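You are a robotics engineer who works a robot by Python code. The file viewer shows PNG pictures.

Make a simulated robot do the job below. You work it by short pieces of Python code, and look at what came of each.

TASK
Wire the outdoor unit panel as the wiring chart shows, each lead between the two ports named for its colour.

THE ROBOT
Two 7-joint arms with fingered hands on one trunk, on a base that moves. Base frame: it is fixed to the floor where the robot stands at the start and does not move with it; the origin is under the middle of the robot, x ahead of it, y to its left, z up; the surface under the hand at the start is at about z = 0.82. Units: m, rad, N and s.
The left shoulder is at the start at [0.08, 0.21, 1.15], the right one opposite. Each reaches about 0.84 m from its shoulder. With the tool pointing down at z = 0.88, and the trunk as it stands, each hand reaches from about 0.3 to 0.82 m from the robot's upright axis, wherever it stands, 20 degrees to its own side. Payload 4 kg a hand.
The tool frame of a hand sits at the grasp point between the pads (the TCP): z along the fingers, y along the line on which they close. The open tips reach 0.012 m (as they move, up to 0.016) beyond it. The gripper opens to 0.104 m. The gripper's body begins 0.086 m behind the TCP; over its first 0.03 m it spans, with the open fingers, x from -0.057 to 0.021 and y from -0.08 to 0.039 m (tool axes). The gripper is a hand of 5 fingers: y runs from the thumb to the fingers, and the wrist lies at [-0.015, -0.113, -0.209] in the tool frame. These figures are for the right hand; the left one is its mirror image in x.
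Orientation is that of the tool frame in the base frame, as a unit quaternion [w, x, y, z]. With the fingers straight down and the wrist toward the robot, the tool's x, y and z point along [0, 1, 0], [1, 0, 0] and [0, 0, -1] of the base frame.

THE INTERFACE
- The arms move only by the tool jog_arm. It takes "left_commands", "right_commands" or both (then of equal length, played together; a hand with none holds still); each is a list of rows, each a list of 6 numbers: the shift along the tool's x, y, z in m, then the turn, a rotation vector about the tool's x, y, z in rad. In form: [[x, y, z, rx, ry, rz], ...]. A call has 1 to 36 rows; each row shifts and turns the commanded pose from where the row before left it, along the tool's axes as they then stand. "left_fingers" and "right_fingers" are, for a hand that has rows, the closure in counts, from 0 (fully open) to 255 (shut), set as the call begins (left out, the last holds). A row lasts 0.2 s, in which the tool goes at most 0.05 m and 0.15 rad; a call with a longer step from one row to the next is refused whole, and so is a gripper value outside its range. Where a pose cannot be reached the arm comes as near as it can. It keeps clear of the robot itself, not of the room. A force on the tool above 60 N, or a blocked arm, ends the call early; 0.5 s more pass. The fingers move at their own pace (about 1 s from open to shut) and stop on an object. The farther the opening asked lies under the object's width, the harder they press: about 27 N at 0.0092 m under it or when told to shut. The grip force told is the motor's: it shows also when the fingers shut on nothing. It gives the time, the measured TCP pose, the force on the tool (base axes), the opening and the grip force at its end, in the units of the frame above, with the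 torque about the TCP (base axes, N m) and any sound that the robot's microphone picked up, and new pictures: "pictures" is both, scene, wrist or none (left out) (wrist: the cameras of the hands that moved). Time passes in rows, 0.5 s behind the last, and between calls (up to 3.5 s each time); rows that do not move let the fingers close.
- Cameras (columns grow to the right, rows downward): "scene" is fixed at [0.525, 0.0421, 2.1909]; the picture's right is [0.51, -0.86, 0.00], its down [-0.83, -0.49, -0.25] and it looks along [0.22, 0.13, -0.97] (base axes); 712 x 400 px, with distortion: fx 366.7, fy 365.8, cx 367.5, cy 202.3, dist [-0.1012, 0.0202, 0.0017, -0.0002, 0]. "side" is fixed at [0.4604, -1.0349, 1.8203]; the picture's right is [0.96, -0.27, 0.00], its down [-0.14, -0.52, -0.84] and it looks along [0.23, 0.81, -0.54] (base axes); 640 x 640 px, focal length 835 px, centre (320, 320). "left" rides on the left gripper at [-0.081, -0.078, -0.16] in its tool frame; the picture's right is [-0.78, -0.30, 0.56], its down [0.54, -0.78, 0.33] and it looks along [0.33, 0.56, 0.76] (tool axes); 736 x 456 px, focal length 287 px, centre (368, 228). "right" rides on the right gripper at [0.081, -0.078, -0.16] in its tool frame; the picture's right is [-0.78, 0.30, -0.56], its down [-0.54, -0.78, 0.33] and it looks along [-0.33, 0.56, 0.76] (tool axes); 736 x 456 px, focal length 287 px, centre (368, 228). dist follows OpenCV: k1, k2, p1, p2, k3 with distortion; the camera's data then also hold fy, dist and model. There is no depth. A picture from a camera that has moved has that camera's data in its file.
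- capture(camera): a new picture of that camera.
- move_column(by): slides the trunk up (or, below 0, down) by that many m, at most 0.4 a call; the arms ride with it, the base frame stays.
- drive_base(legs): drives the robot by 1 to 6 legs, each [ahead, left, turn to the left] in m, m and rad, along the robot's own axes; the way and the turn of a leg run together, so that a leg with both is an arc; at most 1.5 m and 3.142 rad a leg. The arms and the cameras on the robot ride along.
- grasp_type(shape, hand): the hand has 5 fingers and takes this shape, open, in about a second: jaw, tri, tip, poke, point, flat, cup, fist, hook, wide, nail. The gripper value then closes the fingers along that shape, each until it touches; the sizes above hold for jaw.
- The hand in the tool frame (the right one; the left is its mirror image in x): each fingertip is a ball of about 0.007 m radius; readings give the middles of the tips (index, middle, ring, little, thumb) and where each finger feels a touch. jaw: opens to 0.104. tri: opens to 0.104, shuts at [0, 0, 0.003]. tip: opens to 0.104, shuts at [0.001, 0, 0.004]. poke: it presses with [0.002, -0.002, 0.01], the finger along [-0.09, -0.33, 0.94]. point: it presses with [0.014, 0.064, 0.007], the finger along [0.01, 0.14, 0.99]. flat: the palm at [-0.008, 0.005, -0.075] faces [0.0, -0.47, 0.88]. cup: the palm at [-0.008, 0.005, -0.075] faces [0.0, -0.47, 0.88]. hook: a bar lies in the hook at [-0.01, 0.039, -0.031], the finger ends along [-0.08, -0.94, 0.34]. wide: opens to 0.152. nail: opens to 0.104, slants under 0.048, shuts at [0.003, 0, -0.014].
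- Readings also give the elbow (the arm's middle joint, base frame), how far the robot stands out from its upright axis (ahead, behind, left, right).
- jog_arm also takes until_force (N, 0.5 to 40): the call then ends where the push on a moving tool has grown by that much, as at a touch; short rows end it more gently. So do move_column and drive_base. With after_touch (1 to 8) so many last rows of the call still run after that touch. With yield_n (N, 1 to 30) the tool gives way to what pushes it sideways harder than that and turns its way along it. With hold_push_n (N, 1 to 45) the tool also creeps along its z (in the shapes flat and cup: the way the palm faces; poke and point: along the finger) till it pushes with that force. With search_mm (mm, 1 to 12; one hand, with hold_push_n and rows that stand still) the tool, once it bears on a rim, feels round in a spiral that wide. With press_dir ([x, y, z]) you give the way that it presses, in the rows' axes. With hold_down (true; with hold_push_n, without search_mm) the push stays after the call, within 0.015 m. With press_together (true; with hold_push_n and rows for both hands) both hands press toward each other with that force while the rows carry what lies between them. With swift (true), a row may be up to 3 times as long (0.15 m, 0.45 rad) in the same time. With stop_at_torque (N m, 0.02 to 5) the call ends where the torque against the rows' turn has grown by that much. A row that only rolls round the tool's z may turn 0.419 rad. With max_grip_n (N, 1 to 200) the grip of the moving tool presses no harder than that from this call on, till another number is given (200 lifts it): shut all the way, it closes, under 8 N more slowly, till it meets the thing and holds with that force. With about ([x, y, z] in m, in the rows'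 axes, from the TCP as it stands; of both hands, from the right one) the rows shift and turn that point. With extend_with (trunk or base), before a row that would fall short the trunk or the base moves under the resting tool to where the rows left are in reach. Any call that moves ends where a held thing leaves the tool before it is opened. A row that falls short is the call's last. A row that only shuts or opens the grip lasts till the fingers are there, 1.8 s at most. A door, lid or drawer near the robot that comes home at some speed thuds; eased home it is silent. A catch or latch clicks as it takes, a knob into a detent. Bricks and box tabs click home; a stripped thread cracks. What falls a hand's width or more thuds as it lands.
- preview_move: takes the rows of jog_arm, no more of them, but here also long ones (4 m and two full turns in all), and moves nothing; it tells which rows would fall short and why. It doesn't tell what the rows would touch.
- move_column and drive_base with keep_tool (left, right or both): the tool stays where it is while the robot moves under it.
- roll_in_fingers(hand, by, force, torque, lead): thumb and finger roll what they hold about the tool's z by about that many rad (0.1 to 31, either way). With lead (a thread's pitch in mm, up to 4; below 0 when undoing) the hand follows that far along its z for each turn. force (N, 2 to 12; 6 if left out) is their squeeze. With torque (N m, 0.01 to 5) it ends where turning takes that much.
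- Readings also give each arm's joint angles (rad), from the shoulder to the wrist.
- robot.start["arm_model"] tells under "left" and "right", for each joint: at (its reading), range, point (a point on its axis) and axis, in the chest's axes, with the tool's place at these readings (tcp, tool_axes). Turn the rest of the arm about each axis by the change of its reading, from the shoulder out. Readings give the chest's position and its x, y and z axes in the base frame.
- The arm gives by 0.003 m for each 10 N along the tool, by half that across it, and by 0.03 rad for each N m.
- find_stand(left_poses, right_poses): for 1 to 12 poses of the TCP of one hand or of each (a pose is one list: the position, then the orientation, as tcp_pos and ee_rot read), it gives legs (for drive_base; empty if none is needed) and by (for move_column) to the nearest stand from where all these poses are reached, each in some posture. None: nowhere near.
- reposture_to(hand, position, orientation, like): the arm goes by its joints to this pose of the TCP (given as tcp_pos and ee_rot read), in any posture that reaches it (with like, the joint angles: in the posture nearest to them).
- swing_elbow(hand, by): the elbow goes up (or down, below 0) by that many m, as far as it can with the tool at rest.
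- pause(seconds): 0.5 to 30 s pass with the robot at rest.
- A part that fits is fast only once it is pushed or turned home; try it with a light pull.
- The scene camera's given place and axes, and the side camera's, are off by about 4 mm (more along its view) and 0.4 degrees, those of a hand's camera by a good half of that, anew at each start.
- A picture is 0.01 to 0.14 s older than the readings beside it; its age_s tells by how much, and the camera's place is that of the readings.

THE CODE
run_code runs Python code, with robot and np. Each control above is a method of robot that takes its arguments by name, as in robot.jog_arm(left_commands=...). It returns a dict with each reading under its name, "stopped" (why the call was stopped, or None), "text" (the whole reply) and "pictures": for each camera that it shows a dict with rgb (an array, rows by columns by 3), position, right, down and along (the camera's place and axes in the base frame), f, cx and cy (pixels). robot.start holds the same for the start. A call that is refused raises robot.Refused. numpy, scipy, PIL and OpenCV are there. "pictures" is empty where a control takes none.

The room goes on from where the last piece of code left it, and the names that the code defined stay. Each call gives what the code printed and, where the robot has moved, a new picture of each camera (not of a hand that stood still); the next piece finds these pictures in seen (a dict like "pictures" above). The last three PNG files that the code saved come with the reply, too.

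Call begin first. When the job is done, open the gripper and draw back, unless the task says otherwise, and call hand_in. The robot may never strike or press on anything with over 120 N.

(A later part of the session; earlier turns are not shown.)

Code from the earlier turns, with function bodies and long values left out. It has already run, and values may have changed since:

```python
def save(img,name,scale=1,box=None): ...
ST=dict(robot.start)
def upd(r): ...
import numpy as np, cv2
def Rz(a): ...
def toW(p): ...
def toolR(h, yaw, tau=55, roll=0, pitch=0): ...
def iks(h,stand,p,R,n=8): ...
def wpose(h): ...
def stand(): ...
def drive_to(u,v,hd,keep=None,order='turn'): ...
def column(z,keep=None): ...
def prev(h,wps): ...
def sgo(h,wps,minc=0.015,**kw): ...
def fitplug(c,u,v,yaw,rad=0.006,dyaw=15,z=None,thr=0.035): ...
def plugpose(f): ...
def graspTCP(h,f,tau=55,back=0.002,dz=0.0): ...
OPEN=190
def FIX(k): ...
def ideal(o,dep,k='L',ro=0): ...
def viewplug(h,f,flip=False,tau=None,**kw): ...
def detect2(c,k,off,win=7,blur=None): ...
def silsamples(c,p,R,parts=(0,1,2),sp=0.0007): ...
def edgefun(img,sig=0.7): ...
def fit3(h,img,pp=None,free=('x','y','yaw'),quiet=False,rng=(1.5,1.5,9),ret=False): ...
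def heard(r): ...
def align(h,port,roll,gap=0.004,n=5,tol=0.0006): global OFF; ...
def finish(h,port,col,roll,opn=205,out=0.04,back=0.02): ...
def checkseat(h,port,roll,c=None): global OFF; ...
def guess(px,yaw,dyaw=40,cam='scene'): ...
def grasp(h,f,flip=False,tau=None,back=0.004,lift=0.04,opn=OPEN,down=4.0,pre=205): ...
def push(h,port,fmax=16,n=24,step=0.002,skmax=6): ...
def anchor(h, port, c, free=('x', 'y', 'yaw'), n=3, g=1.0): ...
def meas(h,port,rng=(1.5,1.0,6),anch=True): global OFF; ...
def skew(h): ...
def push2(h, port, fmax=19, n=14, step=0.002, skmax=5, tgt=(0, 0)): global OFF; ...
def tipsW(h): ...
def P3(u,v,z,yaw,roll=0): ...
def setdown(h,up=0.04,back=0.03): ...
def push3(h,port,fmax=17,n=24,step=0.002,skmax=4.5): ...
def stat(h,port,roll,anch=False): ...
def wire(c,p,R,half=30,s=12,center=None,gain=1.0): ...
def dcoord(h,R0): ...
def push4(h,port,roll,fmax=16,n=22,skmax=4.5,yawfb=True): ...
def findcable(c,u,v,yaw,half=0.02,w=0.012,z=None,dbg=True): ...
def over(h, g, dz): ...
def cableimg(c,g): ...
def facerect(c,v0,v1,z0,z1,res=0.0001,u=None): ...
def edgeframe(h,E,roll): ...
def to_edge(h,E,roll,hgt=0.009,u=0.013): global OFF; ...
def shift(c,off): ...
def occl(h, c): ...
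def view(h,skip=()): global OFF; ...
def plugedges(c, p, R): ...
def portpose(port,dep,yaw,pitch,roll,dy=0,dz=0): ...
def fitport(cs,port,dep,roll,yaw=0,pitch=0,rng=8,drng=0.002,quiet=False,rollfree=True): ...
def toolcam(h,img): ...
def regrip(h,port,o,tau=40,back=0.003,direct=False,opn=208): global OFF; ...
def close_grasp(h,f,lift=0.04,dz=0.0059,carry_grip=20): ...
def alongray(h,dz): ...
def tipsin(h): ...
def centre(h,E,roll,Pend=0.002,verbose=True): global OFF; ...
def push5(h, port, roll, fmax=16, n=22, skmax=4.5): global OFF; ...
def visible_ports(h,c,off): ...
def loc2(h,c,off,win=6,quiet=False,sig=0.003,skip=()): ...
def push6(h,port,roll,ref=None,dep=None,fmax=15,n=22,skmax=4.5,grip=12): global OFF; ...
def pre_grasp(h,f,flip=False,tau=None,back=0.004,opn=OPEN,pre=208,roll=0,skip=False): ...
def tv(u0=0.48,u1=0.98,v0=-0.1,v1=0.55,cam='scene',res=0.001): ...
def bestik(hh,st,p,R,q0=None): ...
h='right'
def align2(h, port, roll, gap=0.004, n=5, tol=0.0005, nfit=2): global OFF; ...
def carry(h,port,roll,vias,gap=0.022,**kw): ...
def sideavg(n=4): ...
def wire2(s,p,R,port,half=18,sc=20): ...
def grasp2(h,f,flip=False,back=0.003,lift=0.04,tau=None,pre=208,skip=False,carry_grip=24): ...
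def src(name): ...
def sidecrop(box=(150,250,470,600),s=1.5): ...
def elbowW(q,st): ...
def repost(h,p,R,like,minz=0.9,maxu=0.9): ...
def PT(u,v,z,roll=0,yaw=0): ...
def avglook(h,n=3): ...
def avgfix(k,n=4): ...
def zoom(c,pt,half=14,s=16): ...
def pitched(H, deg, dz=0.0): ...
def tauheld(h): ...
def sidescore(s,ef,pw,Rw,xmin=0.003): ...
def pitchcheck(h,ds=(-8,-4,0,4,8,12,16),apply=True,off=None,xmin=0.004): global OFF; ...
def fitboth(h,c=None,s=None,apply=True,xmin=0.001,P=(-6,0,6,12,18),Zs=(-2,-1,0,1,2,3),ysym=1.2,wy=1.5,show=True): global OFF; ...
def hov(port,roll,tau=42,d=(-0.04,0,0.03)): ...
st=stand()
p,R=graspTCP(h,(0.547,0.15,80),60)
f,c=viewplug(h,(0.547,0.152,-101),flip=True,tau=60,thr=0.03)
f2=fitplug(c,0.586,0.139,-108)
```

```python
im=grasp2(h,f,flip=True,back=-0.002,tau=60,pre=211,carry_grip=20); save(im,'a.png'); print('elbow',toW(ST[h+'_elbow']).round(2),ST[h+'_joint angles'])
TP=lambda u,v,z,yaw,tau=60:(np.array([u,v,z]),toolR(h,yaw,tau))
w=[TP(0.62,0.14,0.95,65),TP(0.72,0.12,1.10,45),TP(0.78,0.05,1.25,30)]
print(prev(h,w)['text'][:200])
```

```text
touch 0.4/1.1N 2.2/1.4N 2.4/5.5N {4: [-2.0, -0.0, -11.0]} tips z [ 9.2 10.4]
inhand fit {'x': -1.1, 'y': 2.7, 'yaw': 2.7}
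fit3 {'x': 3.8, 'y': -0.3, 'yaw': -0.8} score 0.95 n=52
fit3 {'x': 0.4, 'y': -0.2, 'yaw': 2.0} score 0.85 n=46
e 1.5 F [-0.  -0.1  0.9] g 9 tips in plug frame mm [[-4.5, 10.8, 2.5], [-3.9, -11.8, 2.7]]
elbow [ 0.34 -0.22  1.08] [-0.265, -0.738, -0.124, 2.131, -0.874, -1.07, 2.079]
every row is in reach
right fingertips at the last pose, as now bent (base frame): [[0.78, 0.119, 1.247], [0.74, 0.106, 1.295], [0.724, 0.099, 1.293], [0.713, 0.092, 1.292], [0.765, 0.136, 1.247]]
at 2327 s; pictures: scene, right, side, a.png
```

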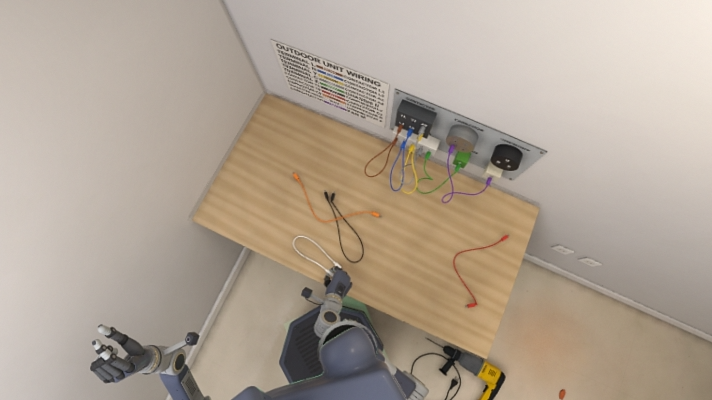

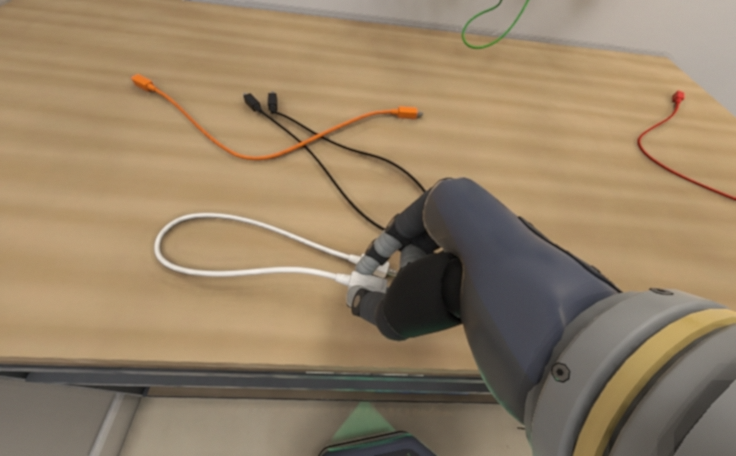

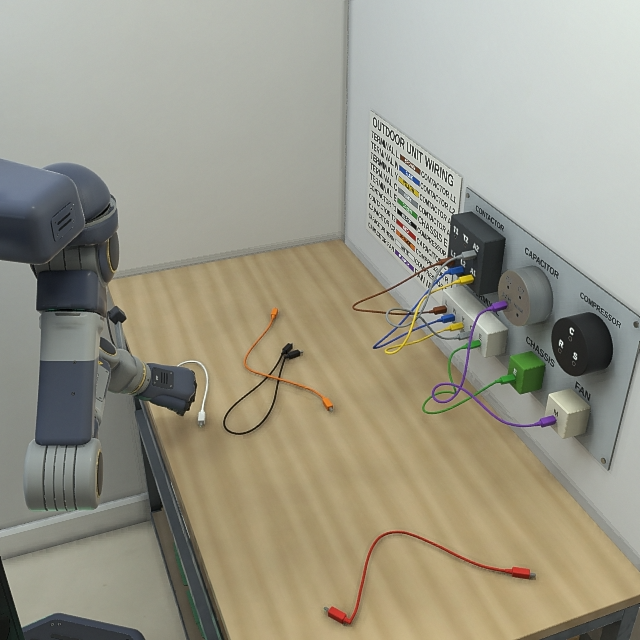

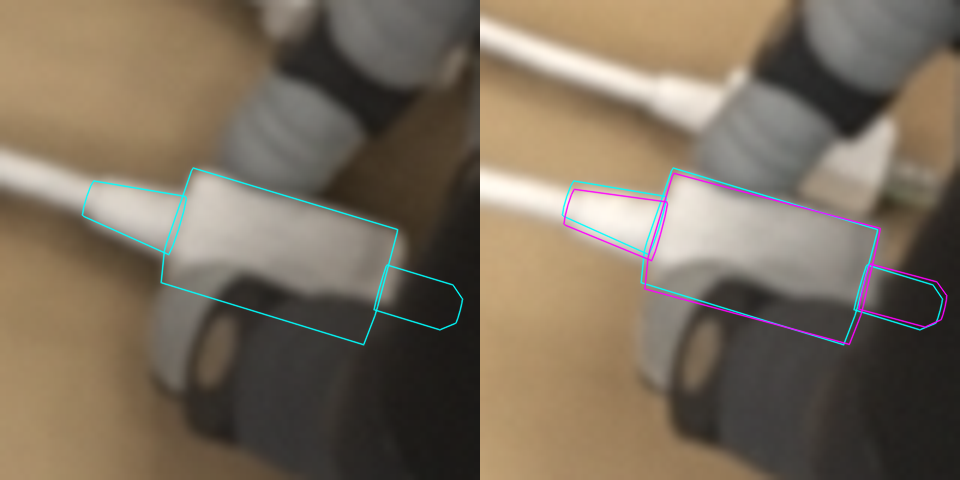

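```python
sgo(h,[TP(0.60,0.14,0.95,65)],step=0.012,quiet=True)
column(1.40)
w=[TP(0.64,0.14,1.17,55),TP(0.66,0.12,1.26,45)]
t=prev(h,w)['text']; print(t[:200])
sgo(h,w,step=0.012,quiet=True); print('elbow',toW(ST[h+'_elbow']).round(2),ST[h+'_joint angles'])
sgo(h,[TP(0.80,-0.03,1.265,30)],step=0.012,quiet=True); upd(robot.pause(seconds=2)); print('elbow',toW(ST[h+'_elbow']).round(2),ST[h+'_joint angles'])
```

```text
every row is in reach
right fingertips at the last pose, as now bent (base frame): [[0.656, 0.18, 1.256], [0.621, 0.158, 1.306], [0.608, 0.145, 1.304], [0.599, 0.136, 1.301], [0.638, 0.193, 1.257]]
elbow [0.41 0.15 1.15] [-0.524, 0.625, 0.538, 2.457, -1.236, -2.011, 0.794]
elbow [0.53 0.19 1.22] [0.021, 0.962, 0.967, 2.197, -0.946, -1.614, 0.436]
at 2342 s; pictures: scene, right, left, side
```

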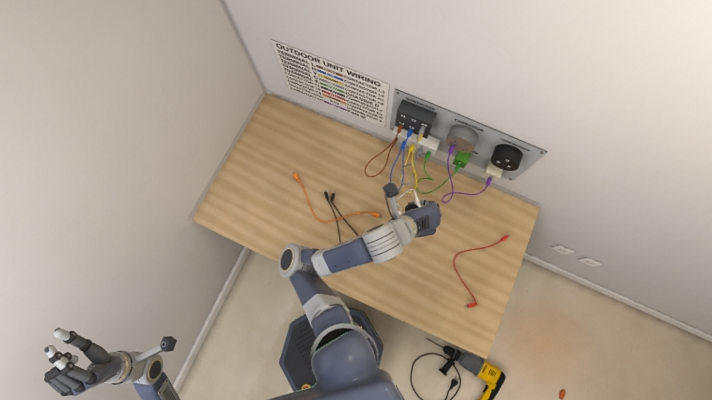

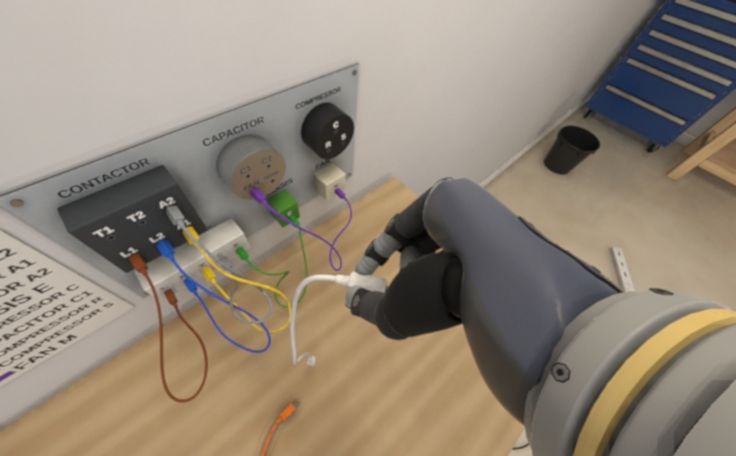

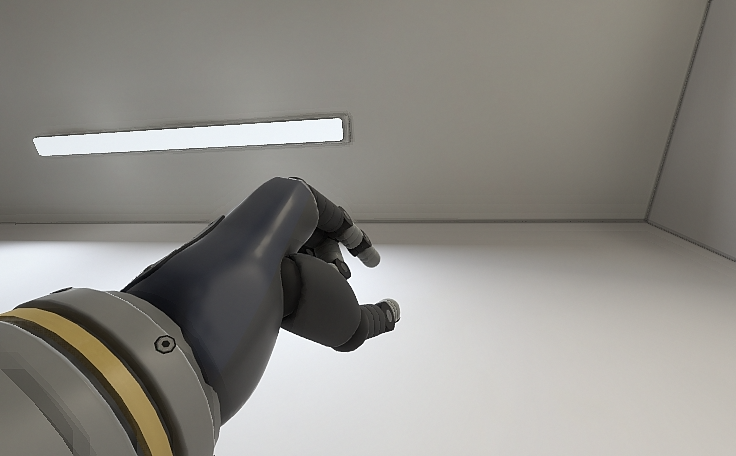

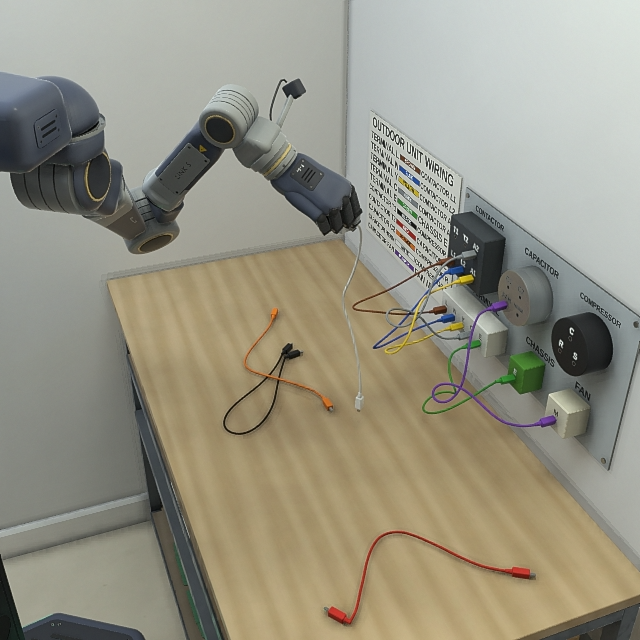

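```python
ims=[]
sgo(h,[TP(0.80,-0.06,1.255,30)],step=0.006,quiet=True); upd(robot.pause(seconds=1.5)); ims.append(sidecrop((220,260,480,560),1.6))
sgo(h,[TP(0.795,-0.062,1.23,30),TP(0.74,-0.085,1.19,30)],step=0.008,quiet=True); ims.append(sidecrop((220,260,480,560),1.6))
sgo(h,[TP(0.68,-0.11,1.11,30)],step=0.008,quiet=True); ims.append(sidecrop((220,260,480,560),1.6))
save(np.hstack(ims),'a.png'); print('elbow',toW(ST[h+'_elbow']).round(2),ST[h+'_joint angles'])
```

```text
elbow [0.4  0.18 1.18] [-0.581, 0.675, 2.337, 2.429, -0.026, -1.215, 0.133]
at 2353 s; pictures: scene, right, side, a.png
```

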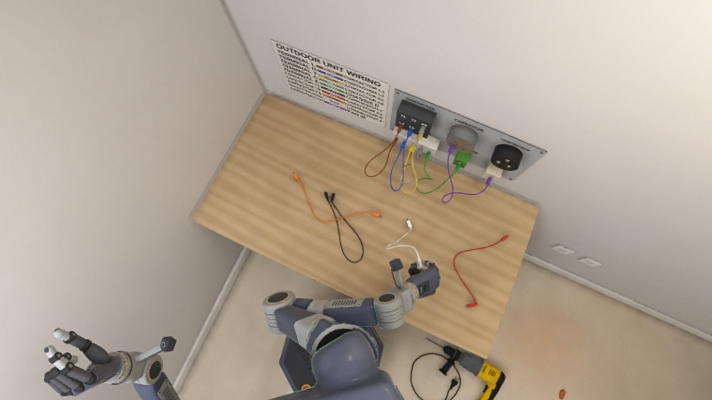

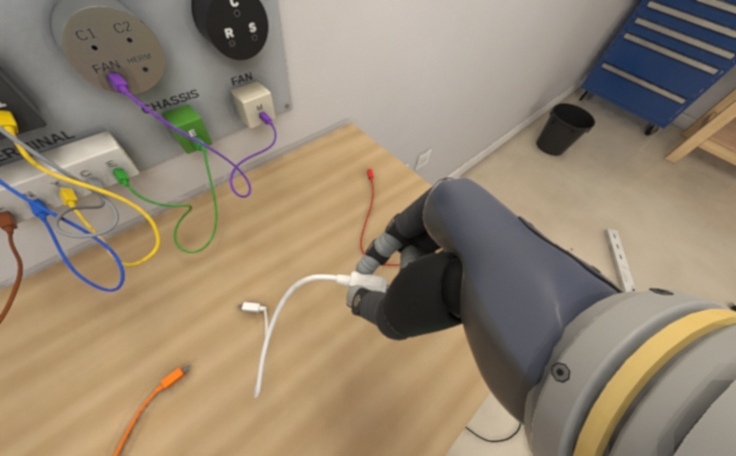

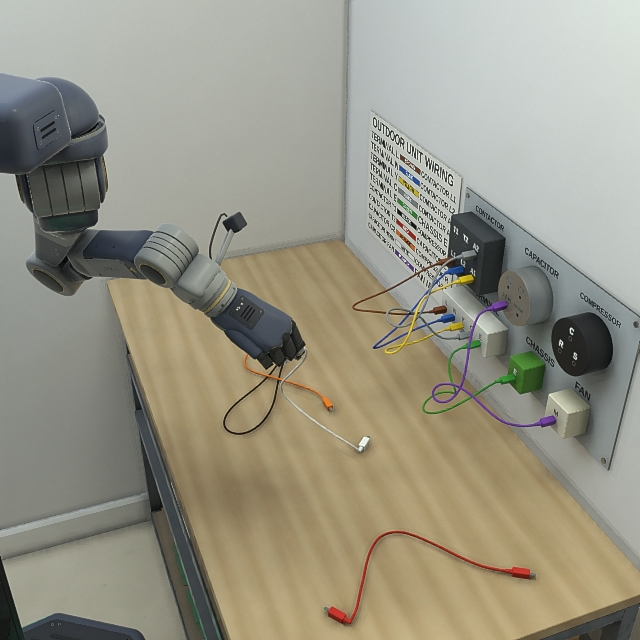

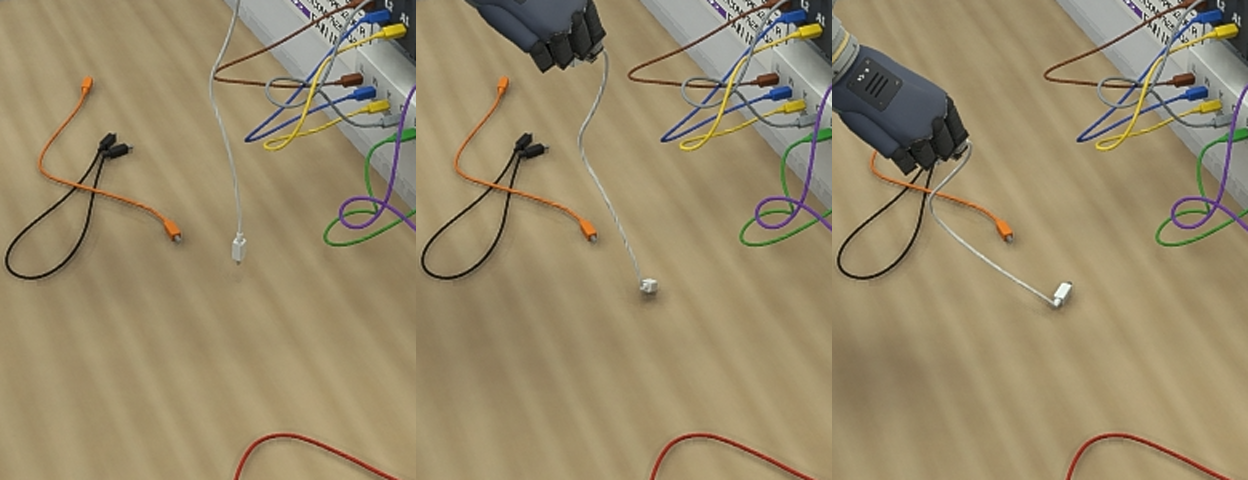

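```python
w1=[TP(0.76,-0.08,1.18,20),TP(0.80,-0.08,1.26,0)]
w2=[TP(0.78,-0.20,1.26,-30)]
w3=[TP(0.778,-0.195,1.23,-30),TP(0.75,-0.12,1.15,-45),TP(0.72,-0.05,1.03,-55),TP(0.70,0.0,0.90,-62),TP(0.69,0.02,0.84,-65)]
print(prev(h,w1+w2+w3)['text'][:300])
for q in iks(h,stand(),*w3[-1],n=8): print('  ',q.round(2),elbowW(q,stand()).round(2))
```

```text
right hand would fall short: row 9 (row 9: joint 7 at its end (1 is at the shoulder); short by 0.044 m and 0.052 rad; another posture of the arm reaches the last pose; with extend_with the robot looks for a place from which the rows are in reach)
right fingertips at the last pose, as now bent (base 
   [ 0.97  0.76 -1.7   0.73  0.98 -1.74 -2.42] [ 0.62 -0.04  1.18]
   [ 0.96  0.78 -1.75  0.73  1.04 -1.72 -2.41] [ 0.62 -0.04  1.19]
   [ 0.95  0.83 -1.87  0.73  1.17 -1.68 -2.39] [ 0.63 -0.03  1.2 ]
   [-0.08  0.66  1.43  0.73  1.75  1.6   0.06] [0.48 0.15 1.16]
   [-0.07  0.8   1.78  0.73  1.39  1.46  0.06] [0.5  0.18 1.19]
   [ 0.88  0.94 -2.14  0.73 -1.65  1.56  0.78] [ 0.66 -0.01  1.23]
at 2353 s; pictures: scene, side
```

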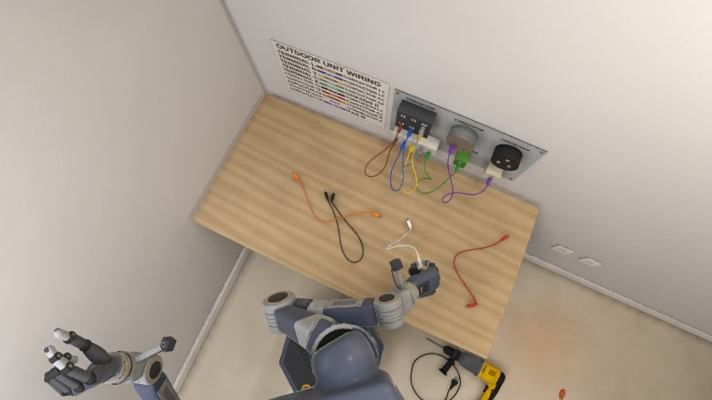

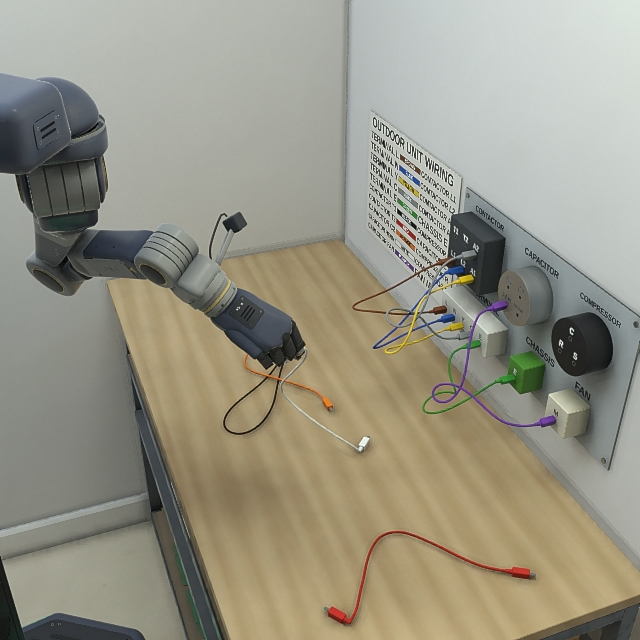

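```python
for yw,pt in ((-85,(0.66,-0.17)),(-80,(0.66,-0.15)),(-75,(0.68,-0.14))):
    w=[TP(0.71,-0.12,1.08,0),TP(0.70,-0.14,1.02,-35),TP(0.68,-0.16,0.94,-65),TP(*pt,0.87,yw),TP(*pt,0.83,yw)]
    print(yw,prev(h,w)['text'][:220].split('\n')[0])
```

```text
-85 every row is in reach
-80 every row is in reach
-75 every row is in reach
at 2353 s; pictures: scene, side
```

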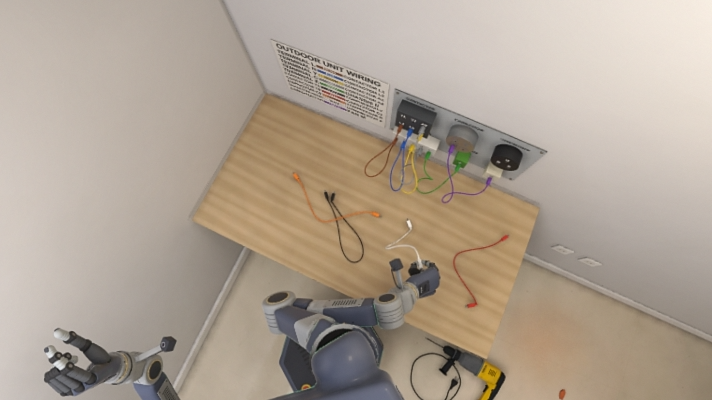

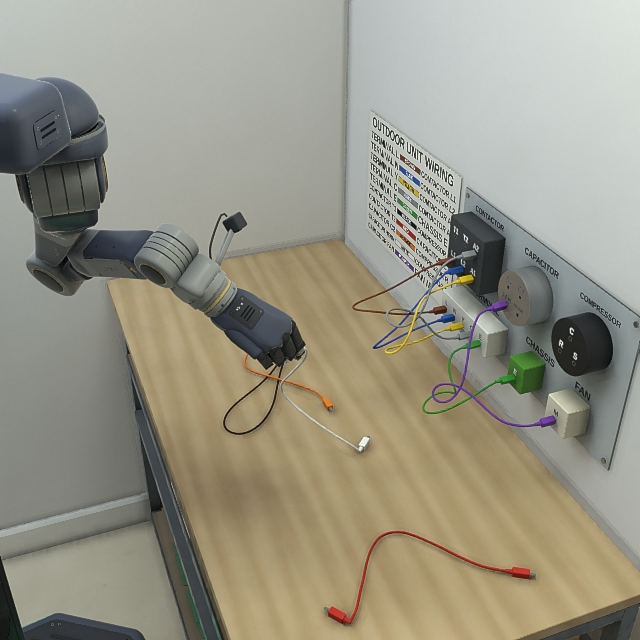

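```python
w=[TP(0.71,-0.12,1.08,0),TP(0.70,-0.14,1.02,-35),TP(0.68,-0.16,0.94,-65),TP(0.66,-0.16,0.855,-85)]
sgo(h,w,step=0.012,rstep=0.07,quiet=True); print('elbow',toW(ST[h+'_elbow']).round(2),ST[h+'_joint angles'])
```

```text
elbow [0.6  0.13 1.22] [0.393, 0.895, 2.053, 0.939, -2.026, -1.218, 3.004]
at 2360 s; pictures: scene, right, side
```

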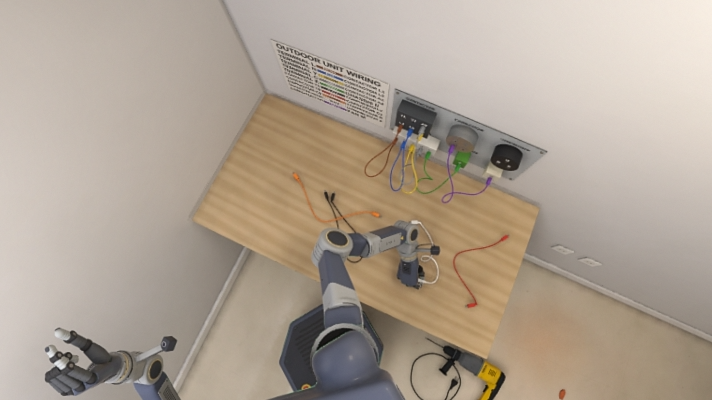

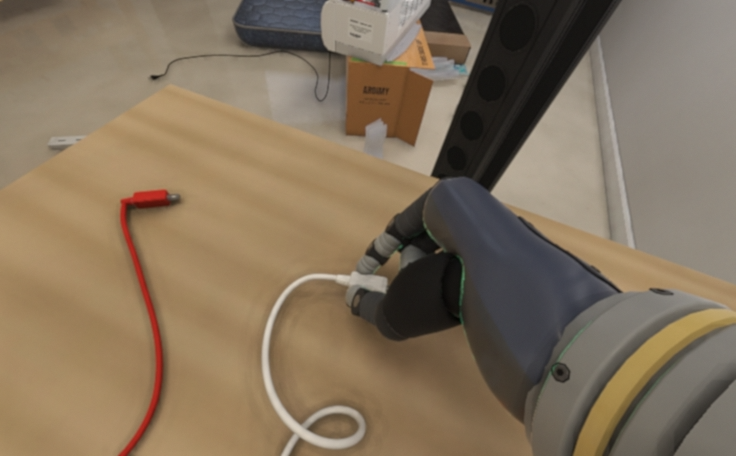

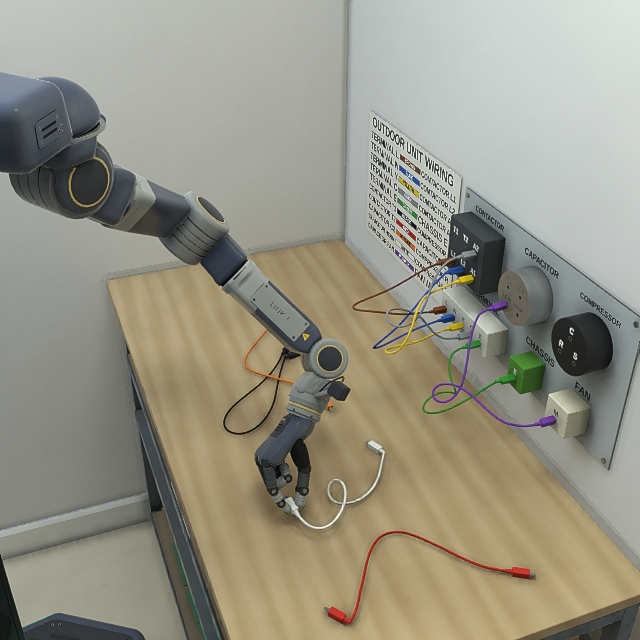

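```python
sgo(h,[TP(0.69,-0.15,0.95,-55),TP(0.73,-0.10,1.02,-10),TP(0.75,-0.05,1.02,30)],step=0.012,rstep=0.08,quiet=True); print('elbow',toW(ST[h+'_elbow']).round(2),ST[h+'_joint angles'])
upd(robot.swing_elbow(hand=h,by=-0.4)); print('elbow',toW(ST[h+'_elbow']).round(2),ST[h+'_joint angles'])
for q in iks(h,stand(),*TP(0.72,-0.06,0.85,150),n=10): print('  ',q.round(2),elbowW(q,stand()).round(2))
w=[TP(0.74,-0.05,0.98,80),TP(0.73,-0.06,0.92,125),TP(0.72,-0.06,0.86,150),TP(0.72,-0.06,0.83,150)]
print(prev(h,w)['text'][:300].split('\n')[0])
```

```text
elbow [0.36 0.18 1.18] [-0.756, 0.709, 2.248, 2.056, -0.323, -0.777, 0.475]
elbow [0.31 0.08 1.13] [-1.272, 0.422, 2.454, 2.053, -0.412, -0.916, 0.967]
   [ 1.15  0.58  0.83  0.64  0.08 -1.71 -1.67] [ 0.56 -0.03  1.14]
   [ 1.16  0.58  0.8   0.64  0.1  -1.71 -1.66] [ 0.56 -0.03  1.14]
   [ 1.55  0.51 -0.18  0.64 -2.38  1.62  1.67] [ 0.51 -0.09  1.13]
   [ 1.59  0.51 -0.27  0.64 -2.32  1.61  1.68] [ 0.51 -0.1   1.13]
   [ 1.82  1.   -2.23  0.64 -0.52  1.11  1.6 ] [ 0.57 -0.22  1.25]
   [-1.23 -0.75  1.66  0.64  1.76 -1.32 -1.37] [ 0.51 -0.19  1.18]
   [ 1.7   0.54 -0.55  0.64 -2.13  1.56  1.72] [ 0.5  -0.12  1.13]
every row is in reach
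at 2367 s; pictures: scene, right, side
```

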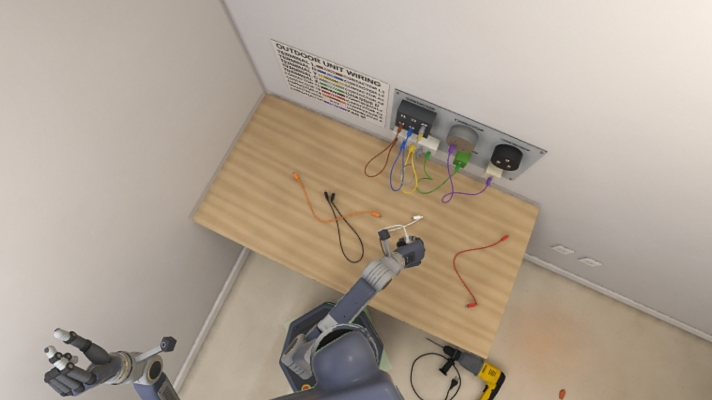

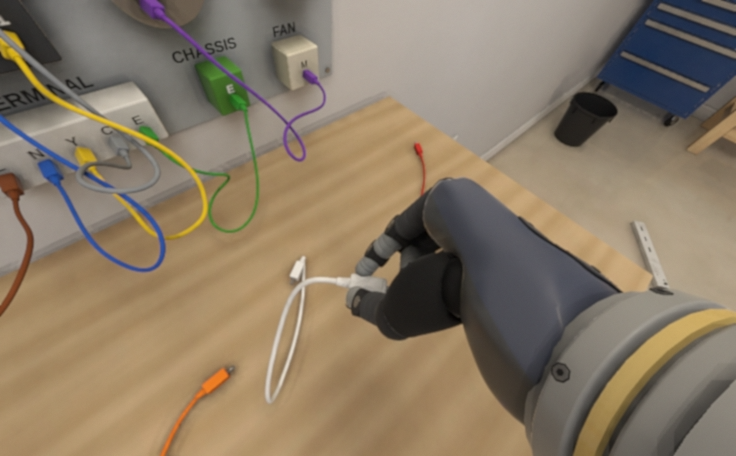

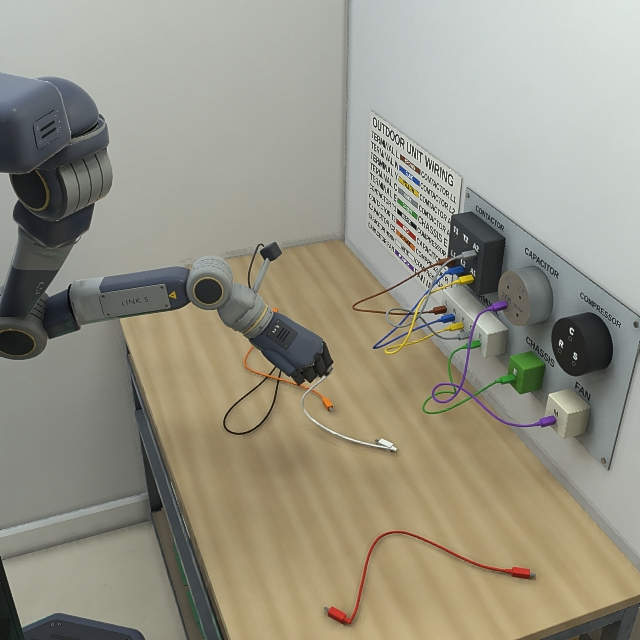

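```python
q=np.array(ST[h+'_joint angles']); q1=repost(h,*wpose(h),[0.5,-0.2,0.3,q[3],-0.4,-1.3,1.4],minz=0.95,maxu=0.86)
upd(robot.reposture_to(hand=h,position=list(ST[h+'_tcp_pos']),orientation=list(ST[h+'_ee_rot']),like=[float(x) for x in q1]))
print('elbow',toW(ST[h+'_elbow']).round(2),ST[h+'_joint angles'])
column(1.34,keep=h)
w=[TP(0.74,-0.06,0.98,80),TP(0.73,-0.07,0.92,125),TP(0.72,-0.08,0.86,155)]
print(prev(h,w+[TP(0.72,-0.08,0.83,155)])['text'][:300].split('\n')[0])
sgo(h,w,step=0.012,rstep=0.08,quiet=True); print('elbow',toW(ST[h+'_elbow']).round(2),ST[h+'_joint angles'])
```

```text
q1 [ 0.52 -0.32  0.31  2.06 -0.4  -1.1   1.47] e 0.0000 tcp range [ 0.75 -0.07  1.02] [ 0.85 -0.05  1.15] elbow [ 0.3  -0.06  1.1 ] [0.39 0.08 1.13]
Traceback (most recent call last):
  File "code253", line 2, in <module>
    upd(robot.reposture_to(hand=h,position=list(ST[h+'_tcp_pos']),orientation=list(ST[h+'_ee_rot']),like=[float(x) for x in q1]))
        ~~~~~~~~~~~~~~~~~~^^^^^^^^^^^^^^^^^^^^^^^^^^^^^^^^^^^^^^^^^^^^^^^^^^^^^^^^^^^^^^^^^^^^^^^^^^^^^^^^^^^^^^^^^^^^^^^^^^^^^^
Refused: it found no way there; nothing moved
at 2367 s; pictures: scene, side
```

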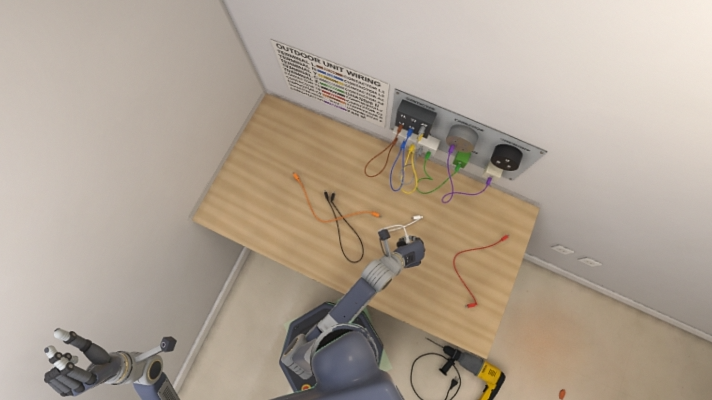

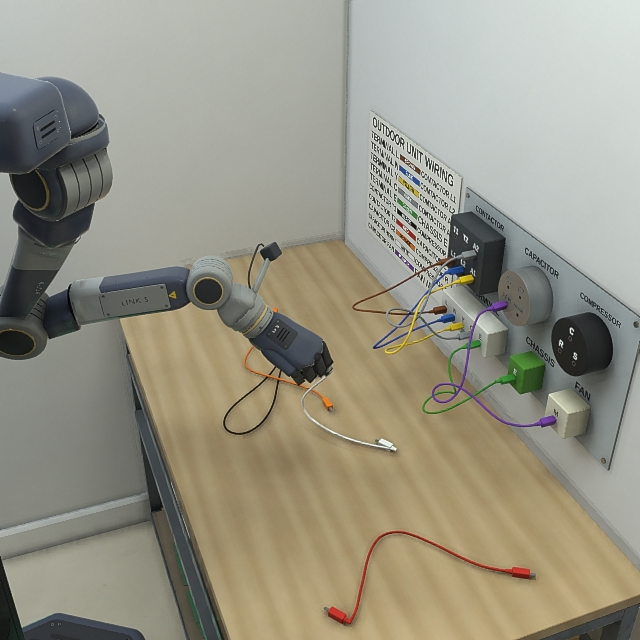

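```python
column(1.33,keep=h)
sgo(h,[TP(0.83,-0.03,1.02,45)],step=0.012,rstep=0.08,quiet=True); print('elbow',toW(ST[h+'_elbow']).round(2),ST[h+'_joint angles'])
upd(robot.swing_elbow(hand=h,by=-0.4)); print('elbow',toW(ST[h+'_elbow']).round(2),ST[h+'_joint angles'])
w=[TP(0.80,-0.05,0.99,90),TP(0.75,-0.07,0.92,130),TP(0.72,-0.08,0.86,155)]
print(prev(h,w+[TP(0.72,-0.08,0.83,155)])['text'][:300].split('\n')[0])
```

```text
elbow [ 0.41 -0.06  1.03] [-1.196, -0.166, 2.133, 1.988, -0.061, -1.286, 1.042]
elbow [ 0.41 -0.06  1.03] [-1.196, -0.162, 2.133, 1.99, -0.063, -1.285, 1.04]
every row is in reach
at 2371 s; pictures: scene, right, left, side
```

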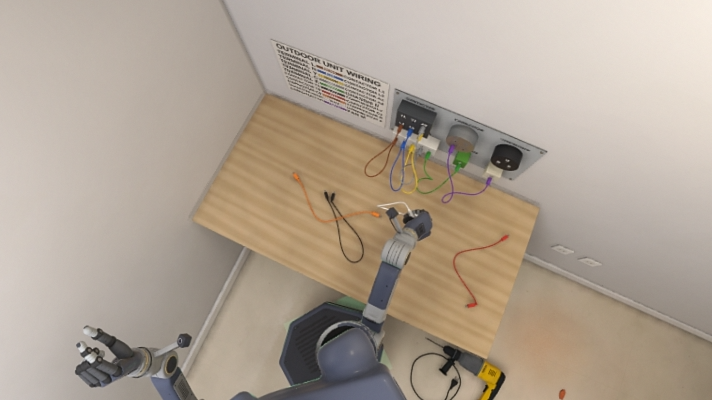

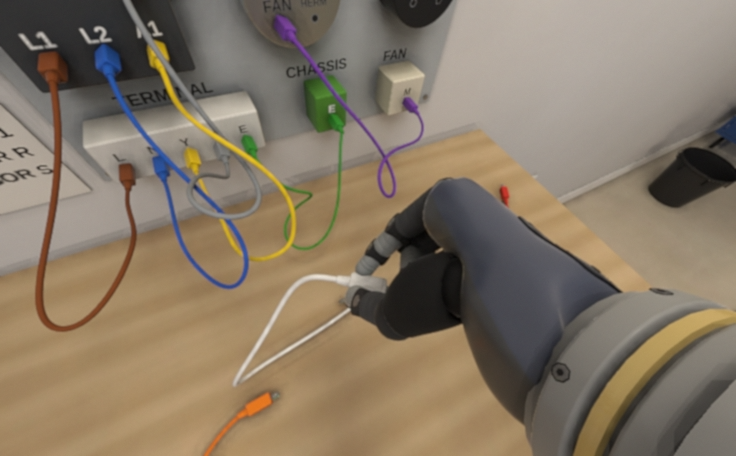

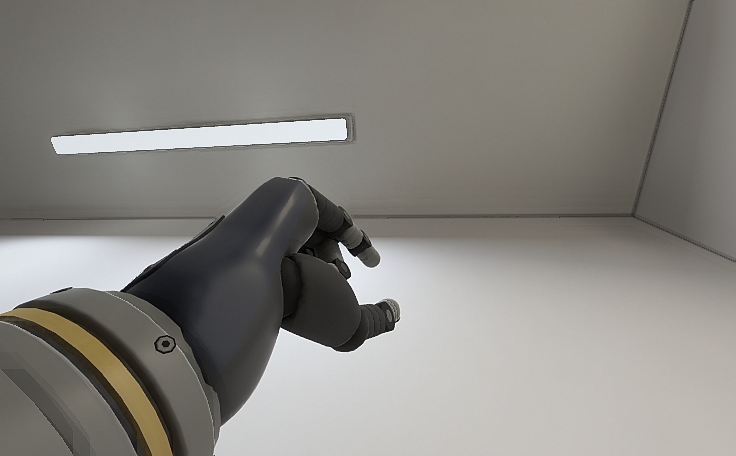

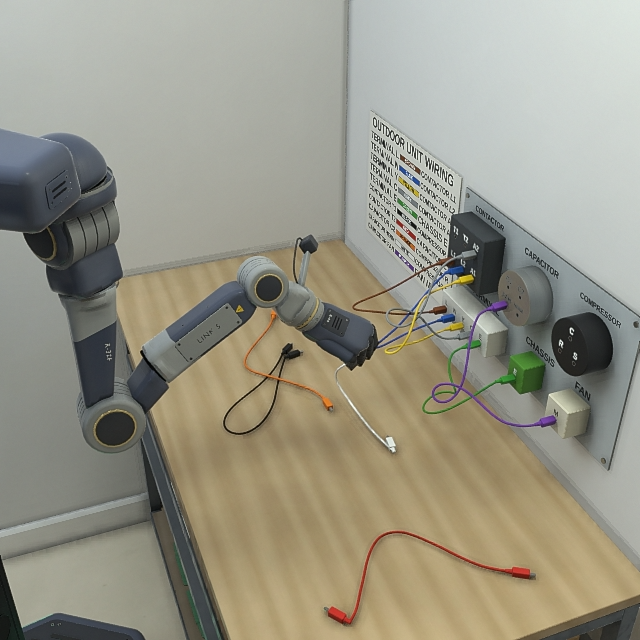

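```python
q=np.array(ST[h+'_joint angles'])
try:
    q1=repost(h,*wpose(h),[0.4,0.0,0.53,q[3],q[4]-0.2,q[5],q[6]],minz=0.95,maxu=0.88)
    upd(robot.reposture_to(hand=h,position=list(ST[h+'_tcp_pos']),orientation=list(ST[h+'_ee_rot']),like=[float(x) for x in q1]))
except Exception as e: print('no reposture:',e)
print('elbow',toW(ST[h+'_elbow']).round(2),ST[h+'_joint angles'])
sgo(h,w,step=0.012,rstep=0.08,quiet=True); print('elbow',toW(ST[h+'_elbow']).round(2),ST[h+'_joint angles'])
```

```text
q1 [ 0.46  0.11  0.59  1.99 -0.13 -1.27  0.84] e 0.0001 tcp range [ 0.8  -0.03  0.98] [ 0.83 -0.02  1.02] elbow [ 0.39 -0.06  1.03] [0.42 0.   1.03]
no reposture: it found no way there; nothing moved
elbow [ 0.41 -0.06  1.03] [-1.196, -0.162, 2.133, 1.99, -0.063, -1.285, 1.04]
elbow [ 0.49 -0.19  1.09] [-1.159, -0.7, 2.021, 0.901, 1.391, -1.639, -1.234]
at 2377 s; pictures: scene, right, side
```

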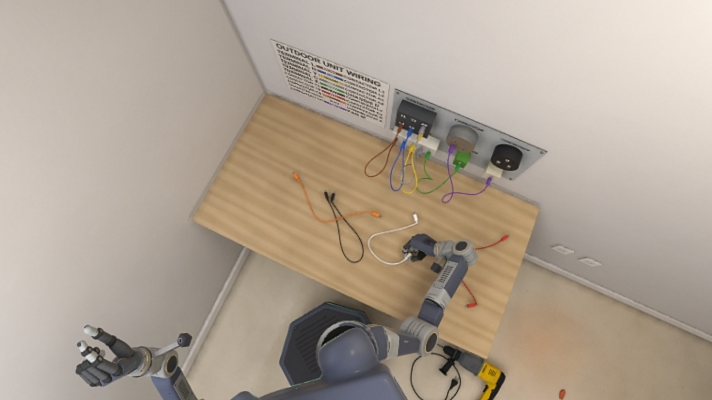

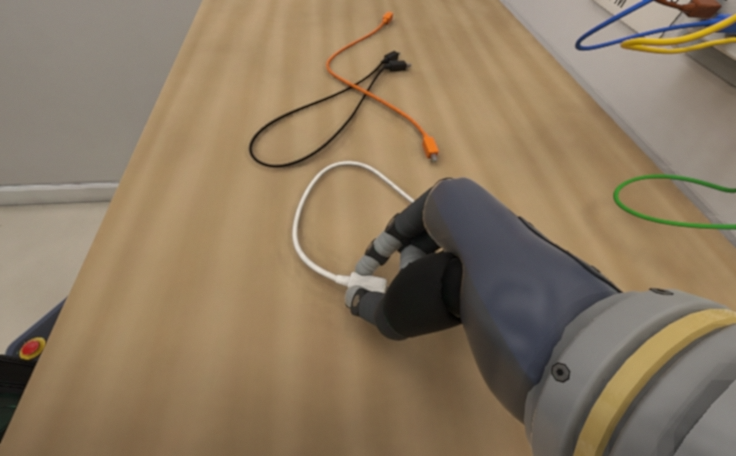

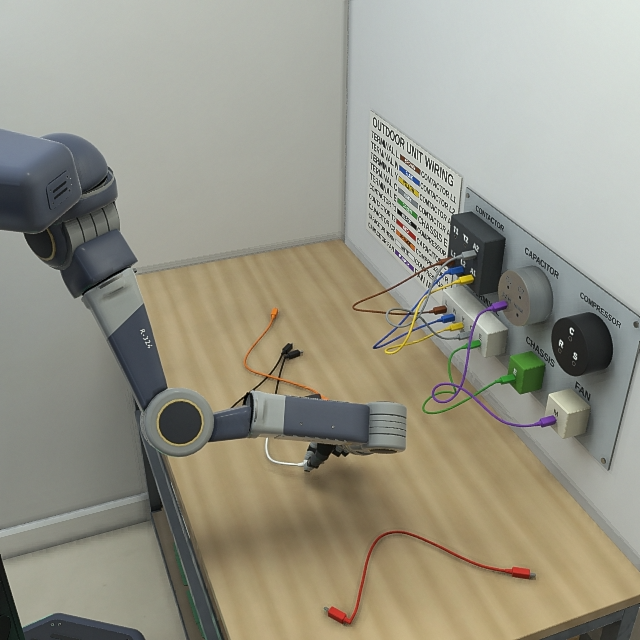

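```python
setdown(h,up=0.05,back=0.02)
sgo(h,[TP(0.76,-0.06,0.98,100),TP(0.76,0.03,1.03,35,50)],quiet=True,fingers=OPEN); print('elbow',toW(ST[h+'_elbow']).round(2),ST[h+'_joint angles'])
q=np.array(ST[h+'_joint angles'])
try:
    q1=repost(h,*wpose(h),[0.2,-0.3,0.22,2.2,-0.66,-1.3,1.84],minz=0.93,maxu=0.88)
    upd(robot.reposture_to(hand=h,position=list(ST[h+'_tcp_pos']),orientation=list(ST[h+'_ee_rot']),like=[float(x) for x in q1]))
except Exception as e: print('no reposture:',e)
print('elbow',toW(ST[h+'_elbow']).round(2),ST[h+'_joint angles'])
save(tv(0.5,1.0,-0.3,0.3,'side'),'b.png')
```

```text
elbow [0.35 0.24 1.18] [-0.747, 1.028, 2.15, 2.217, -0.255, -0.723, 0.234]
q1 [ 0.24 -0.26  0.34  2.21 -0.47 -1.23  1.61] e 0.0002 tcp range [ 0.76 -0.02  1.03] [0.86 0.03 1.19] elbow [ 0.33 -0.08  1.03] [0.43 0.24 1.19]
elbow [ 0.33 -0.08  1.04] [0.25, -0.255, 0.337, 2.215, -0.459, -1.232, 1.599]
at 2393 s; pictures: scene, right, side, b.png
```

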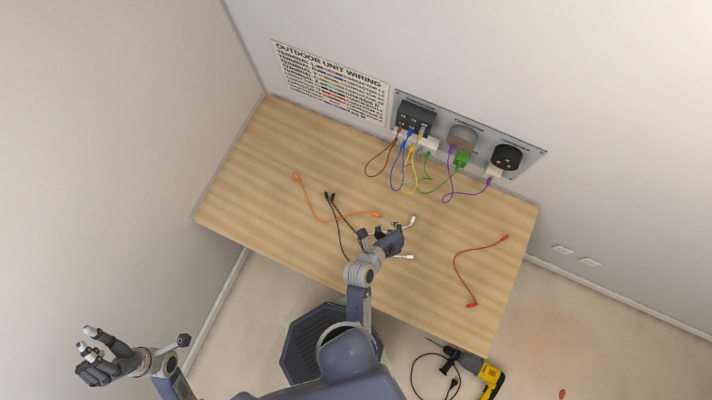

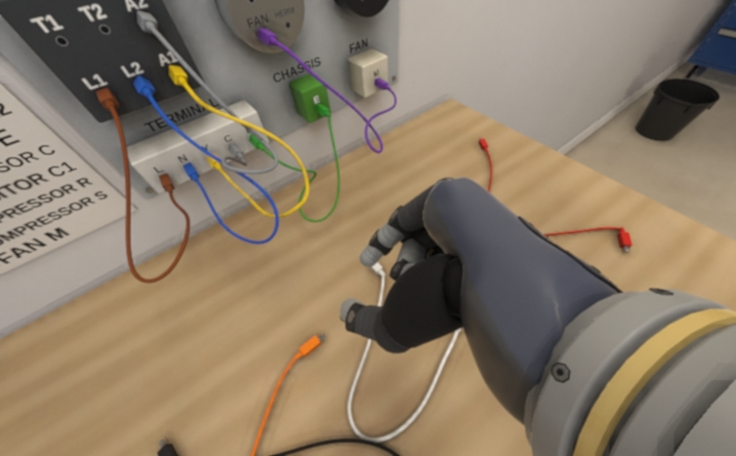

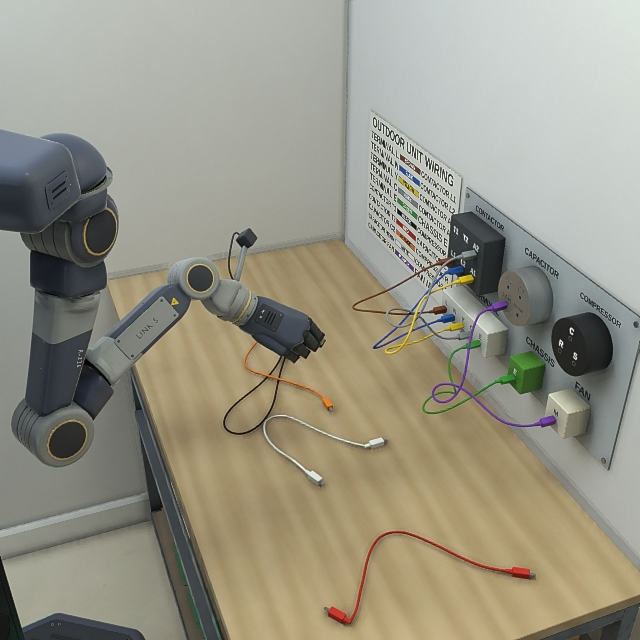

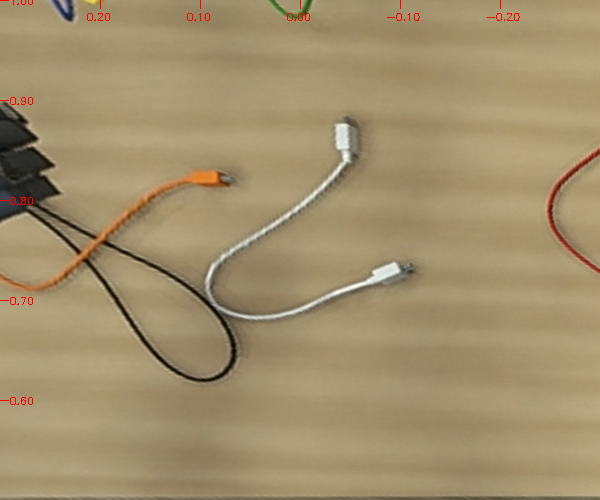

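```python
s=avgfix('side',2); f0=fitplug(s,0.727,-0.087,-73,rad=0.006,dyaw=12,thr=0.03); print(np.round(f0,3))
for yw in (-73,-66,-60):
    p,R=graspTCP(h,(f0[0],f0[1],yw),45)
    w=[TP(0.74,-0.05,0.95,-15,50),(p+[0,0,0.05]-Rz(np.radians(yw))@[0.045,0,0],R),(p,R)]
    print(yw,prev(h,w)['text'][:260].split('\n')[0])
```

```text
[  0.727  -0.089 -68.329]
-73 right hand would fall short: row 5, 6 (row 5: joint 7 at its end (1 is at the shoulder); short by 0.011 m and 0.14 rad; another posture of the arm reaches the last pose; with extend_with the robot looks for a place from which the rows are in reach)
-66 right hand would fall short: row 4, 5 (row 4: joint 7 at its end (1 is at the shoulder); short by 0.006 m and 0.07 rad; another posture of the arm reaches the last pose; with extend_with the robot looks for a place from which the rows are in reach)
-60 right hand would fall short: row 5 (row 5: joint 7 at its end (1 is at the shoulder); short by 0.053 m and 0.0 rad; another posture of the arm reaches the last pose; with extend_with the robot looks for a place from which the rows are in reach)
at 2393 s; pictures: scene, side
```

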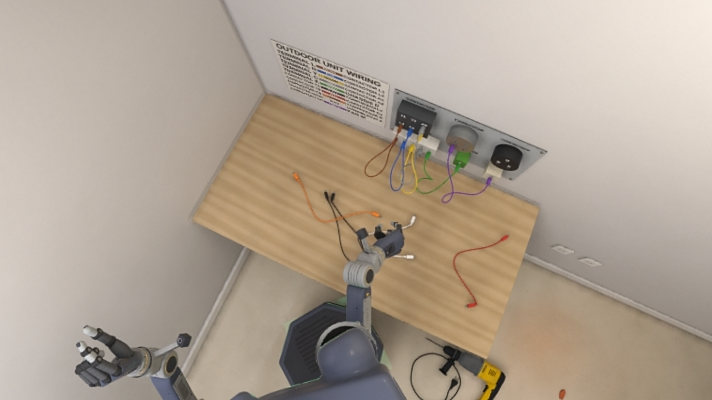

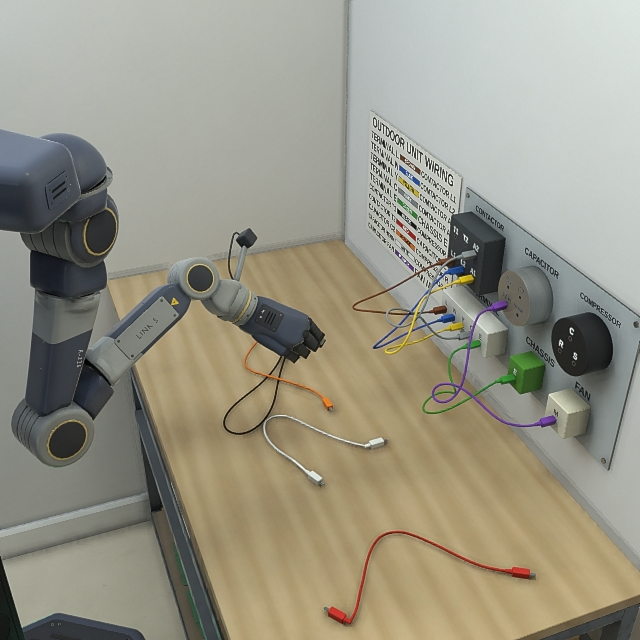

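```python
drive_to(0.19,0.20,55); column(1.29)
p,R=graspTCP(h,f0,45); yw=f0[2]
w=[TP(0.74,0.05,0.95,-20,50),(p+[0,0,0.05]-Rz(np.radians(yw))@[0.045,0,0],R),(p,R)]
print(prev(h,w)['text'][:260].split('\n')[0])
sgo(h,w[:1],quiet=True)
f,c=viewplug(h,f0,thr=0.03); print('elbow',toW(ST[h+'_elbow']).round(2),ST[h+'_joint angles'])
save(wire(c,*plugpose(f),half=40,s=5),'a.png')
```

```text
stand [ 0.187  0.195 55.147  1.329] None
every row is in reach
plug (0.7247, -0.0887, -67.9592)
elbow [0.45 0.17 0.99] [0.564, 0.258, 0.487, 1.351, -1.061, -1.874, 2.801]
at 2402 s; pictures: scene, right, left, side, a.png
```

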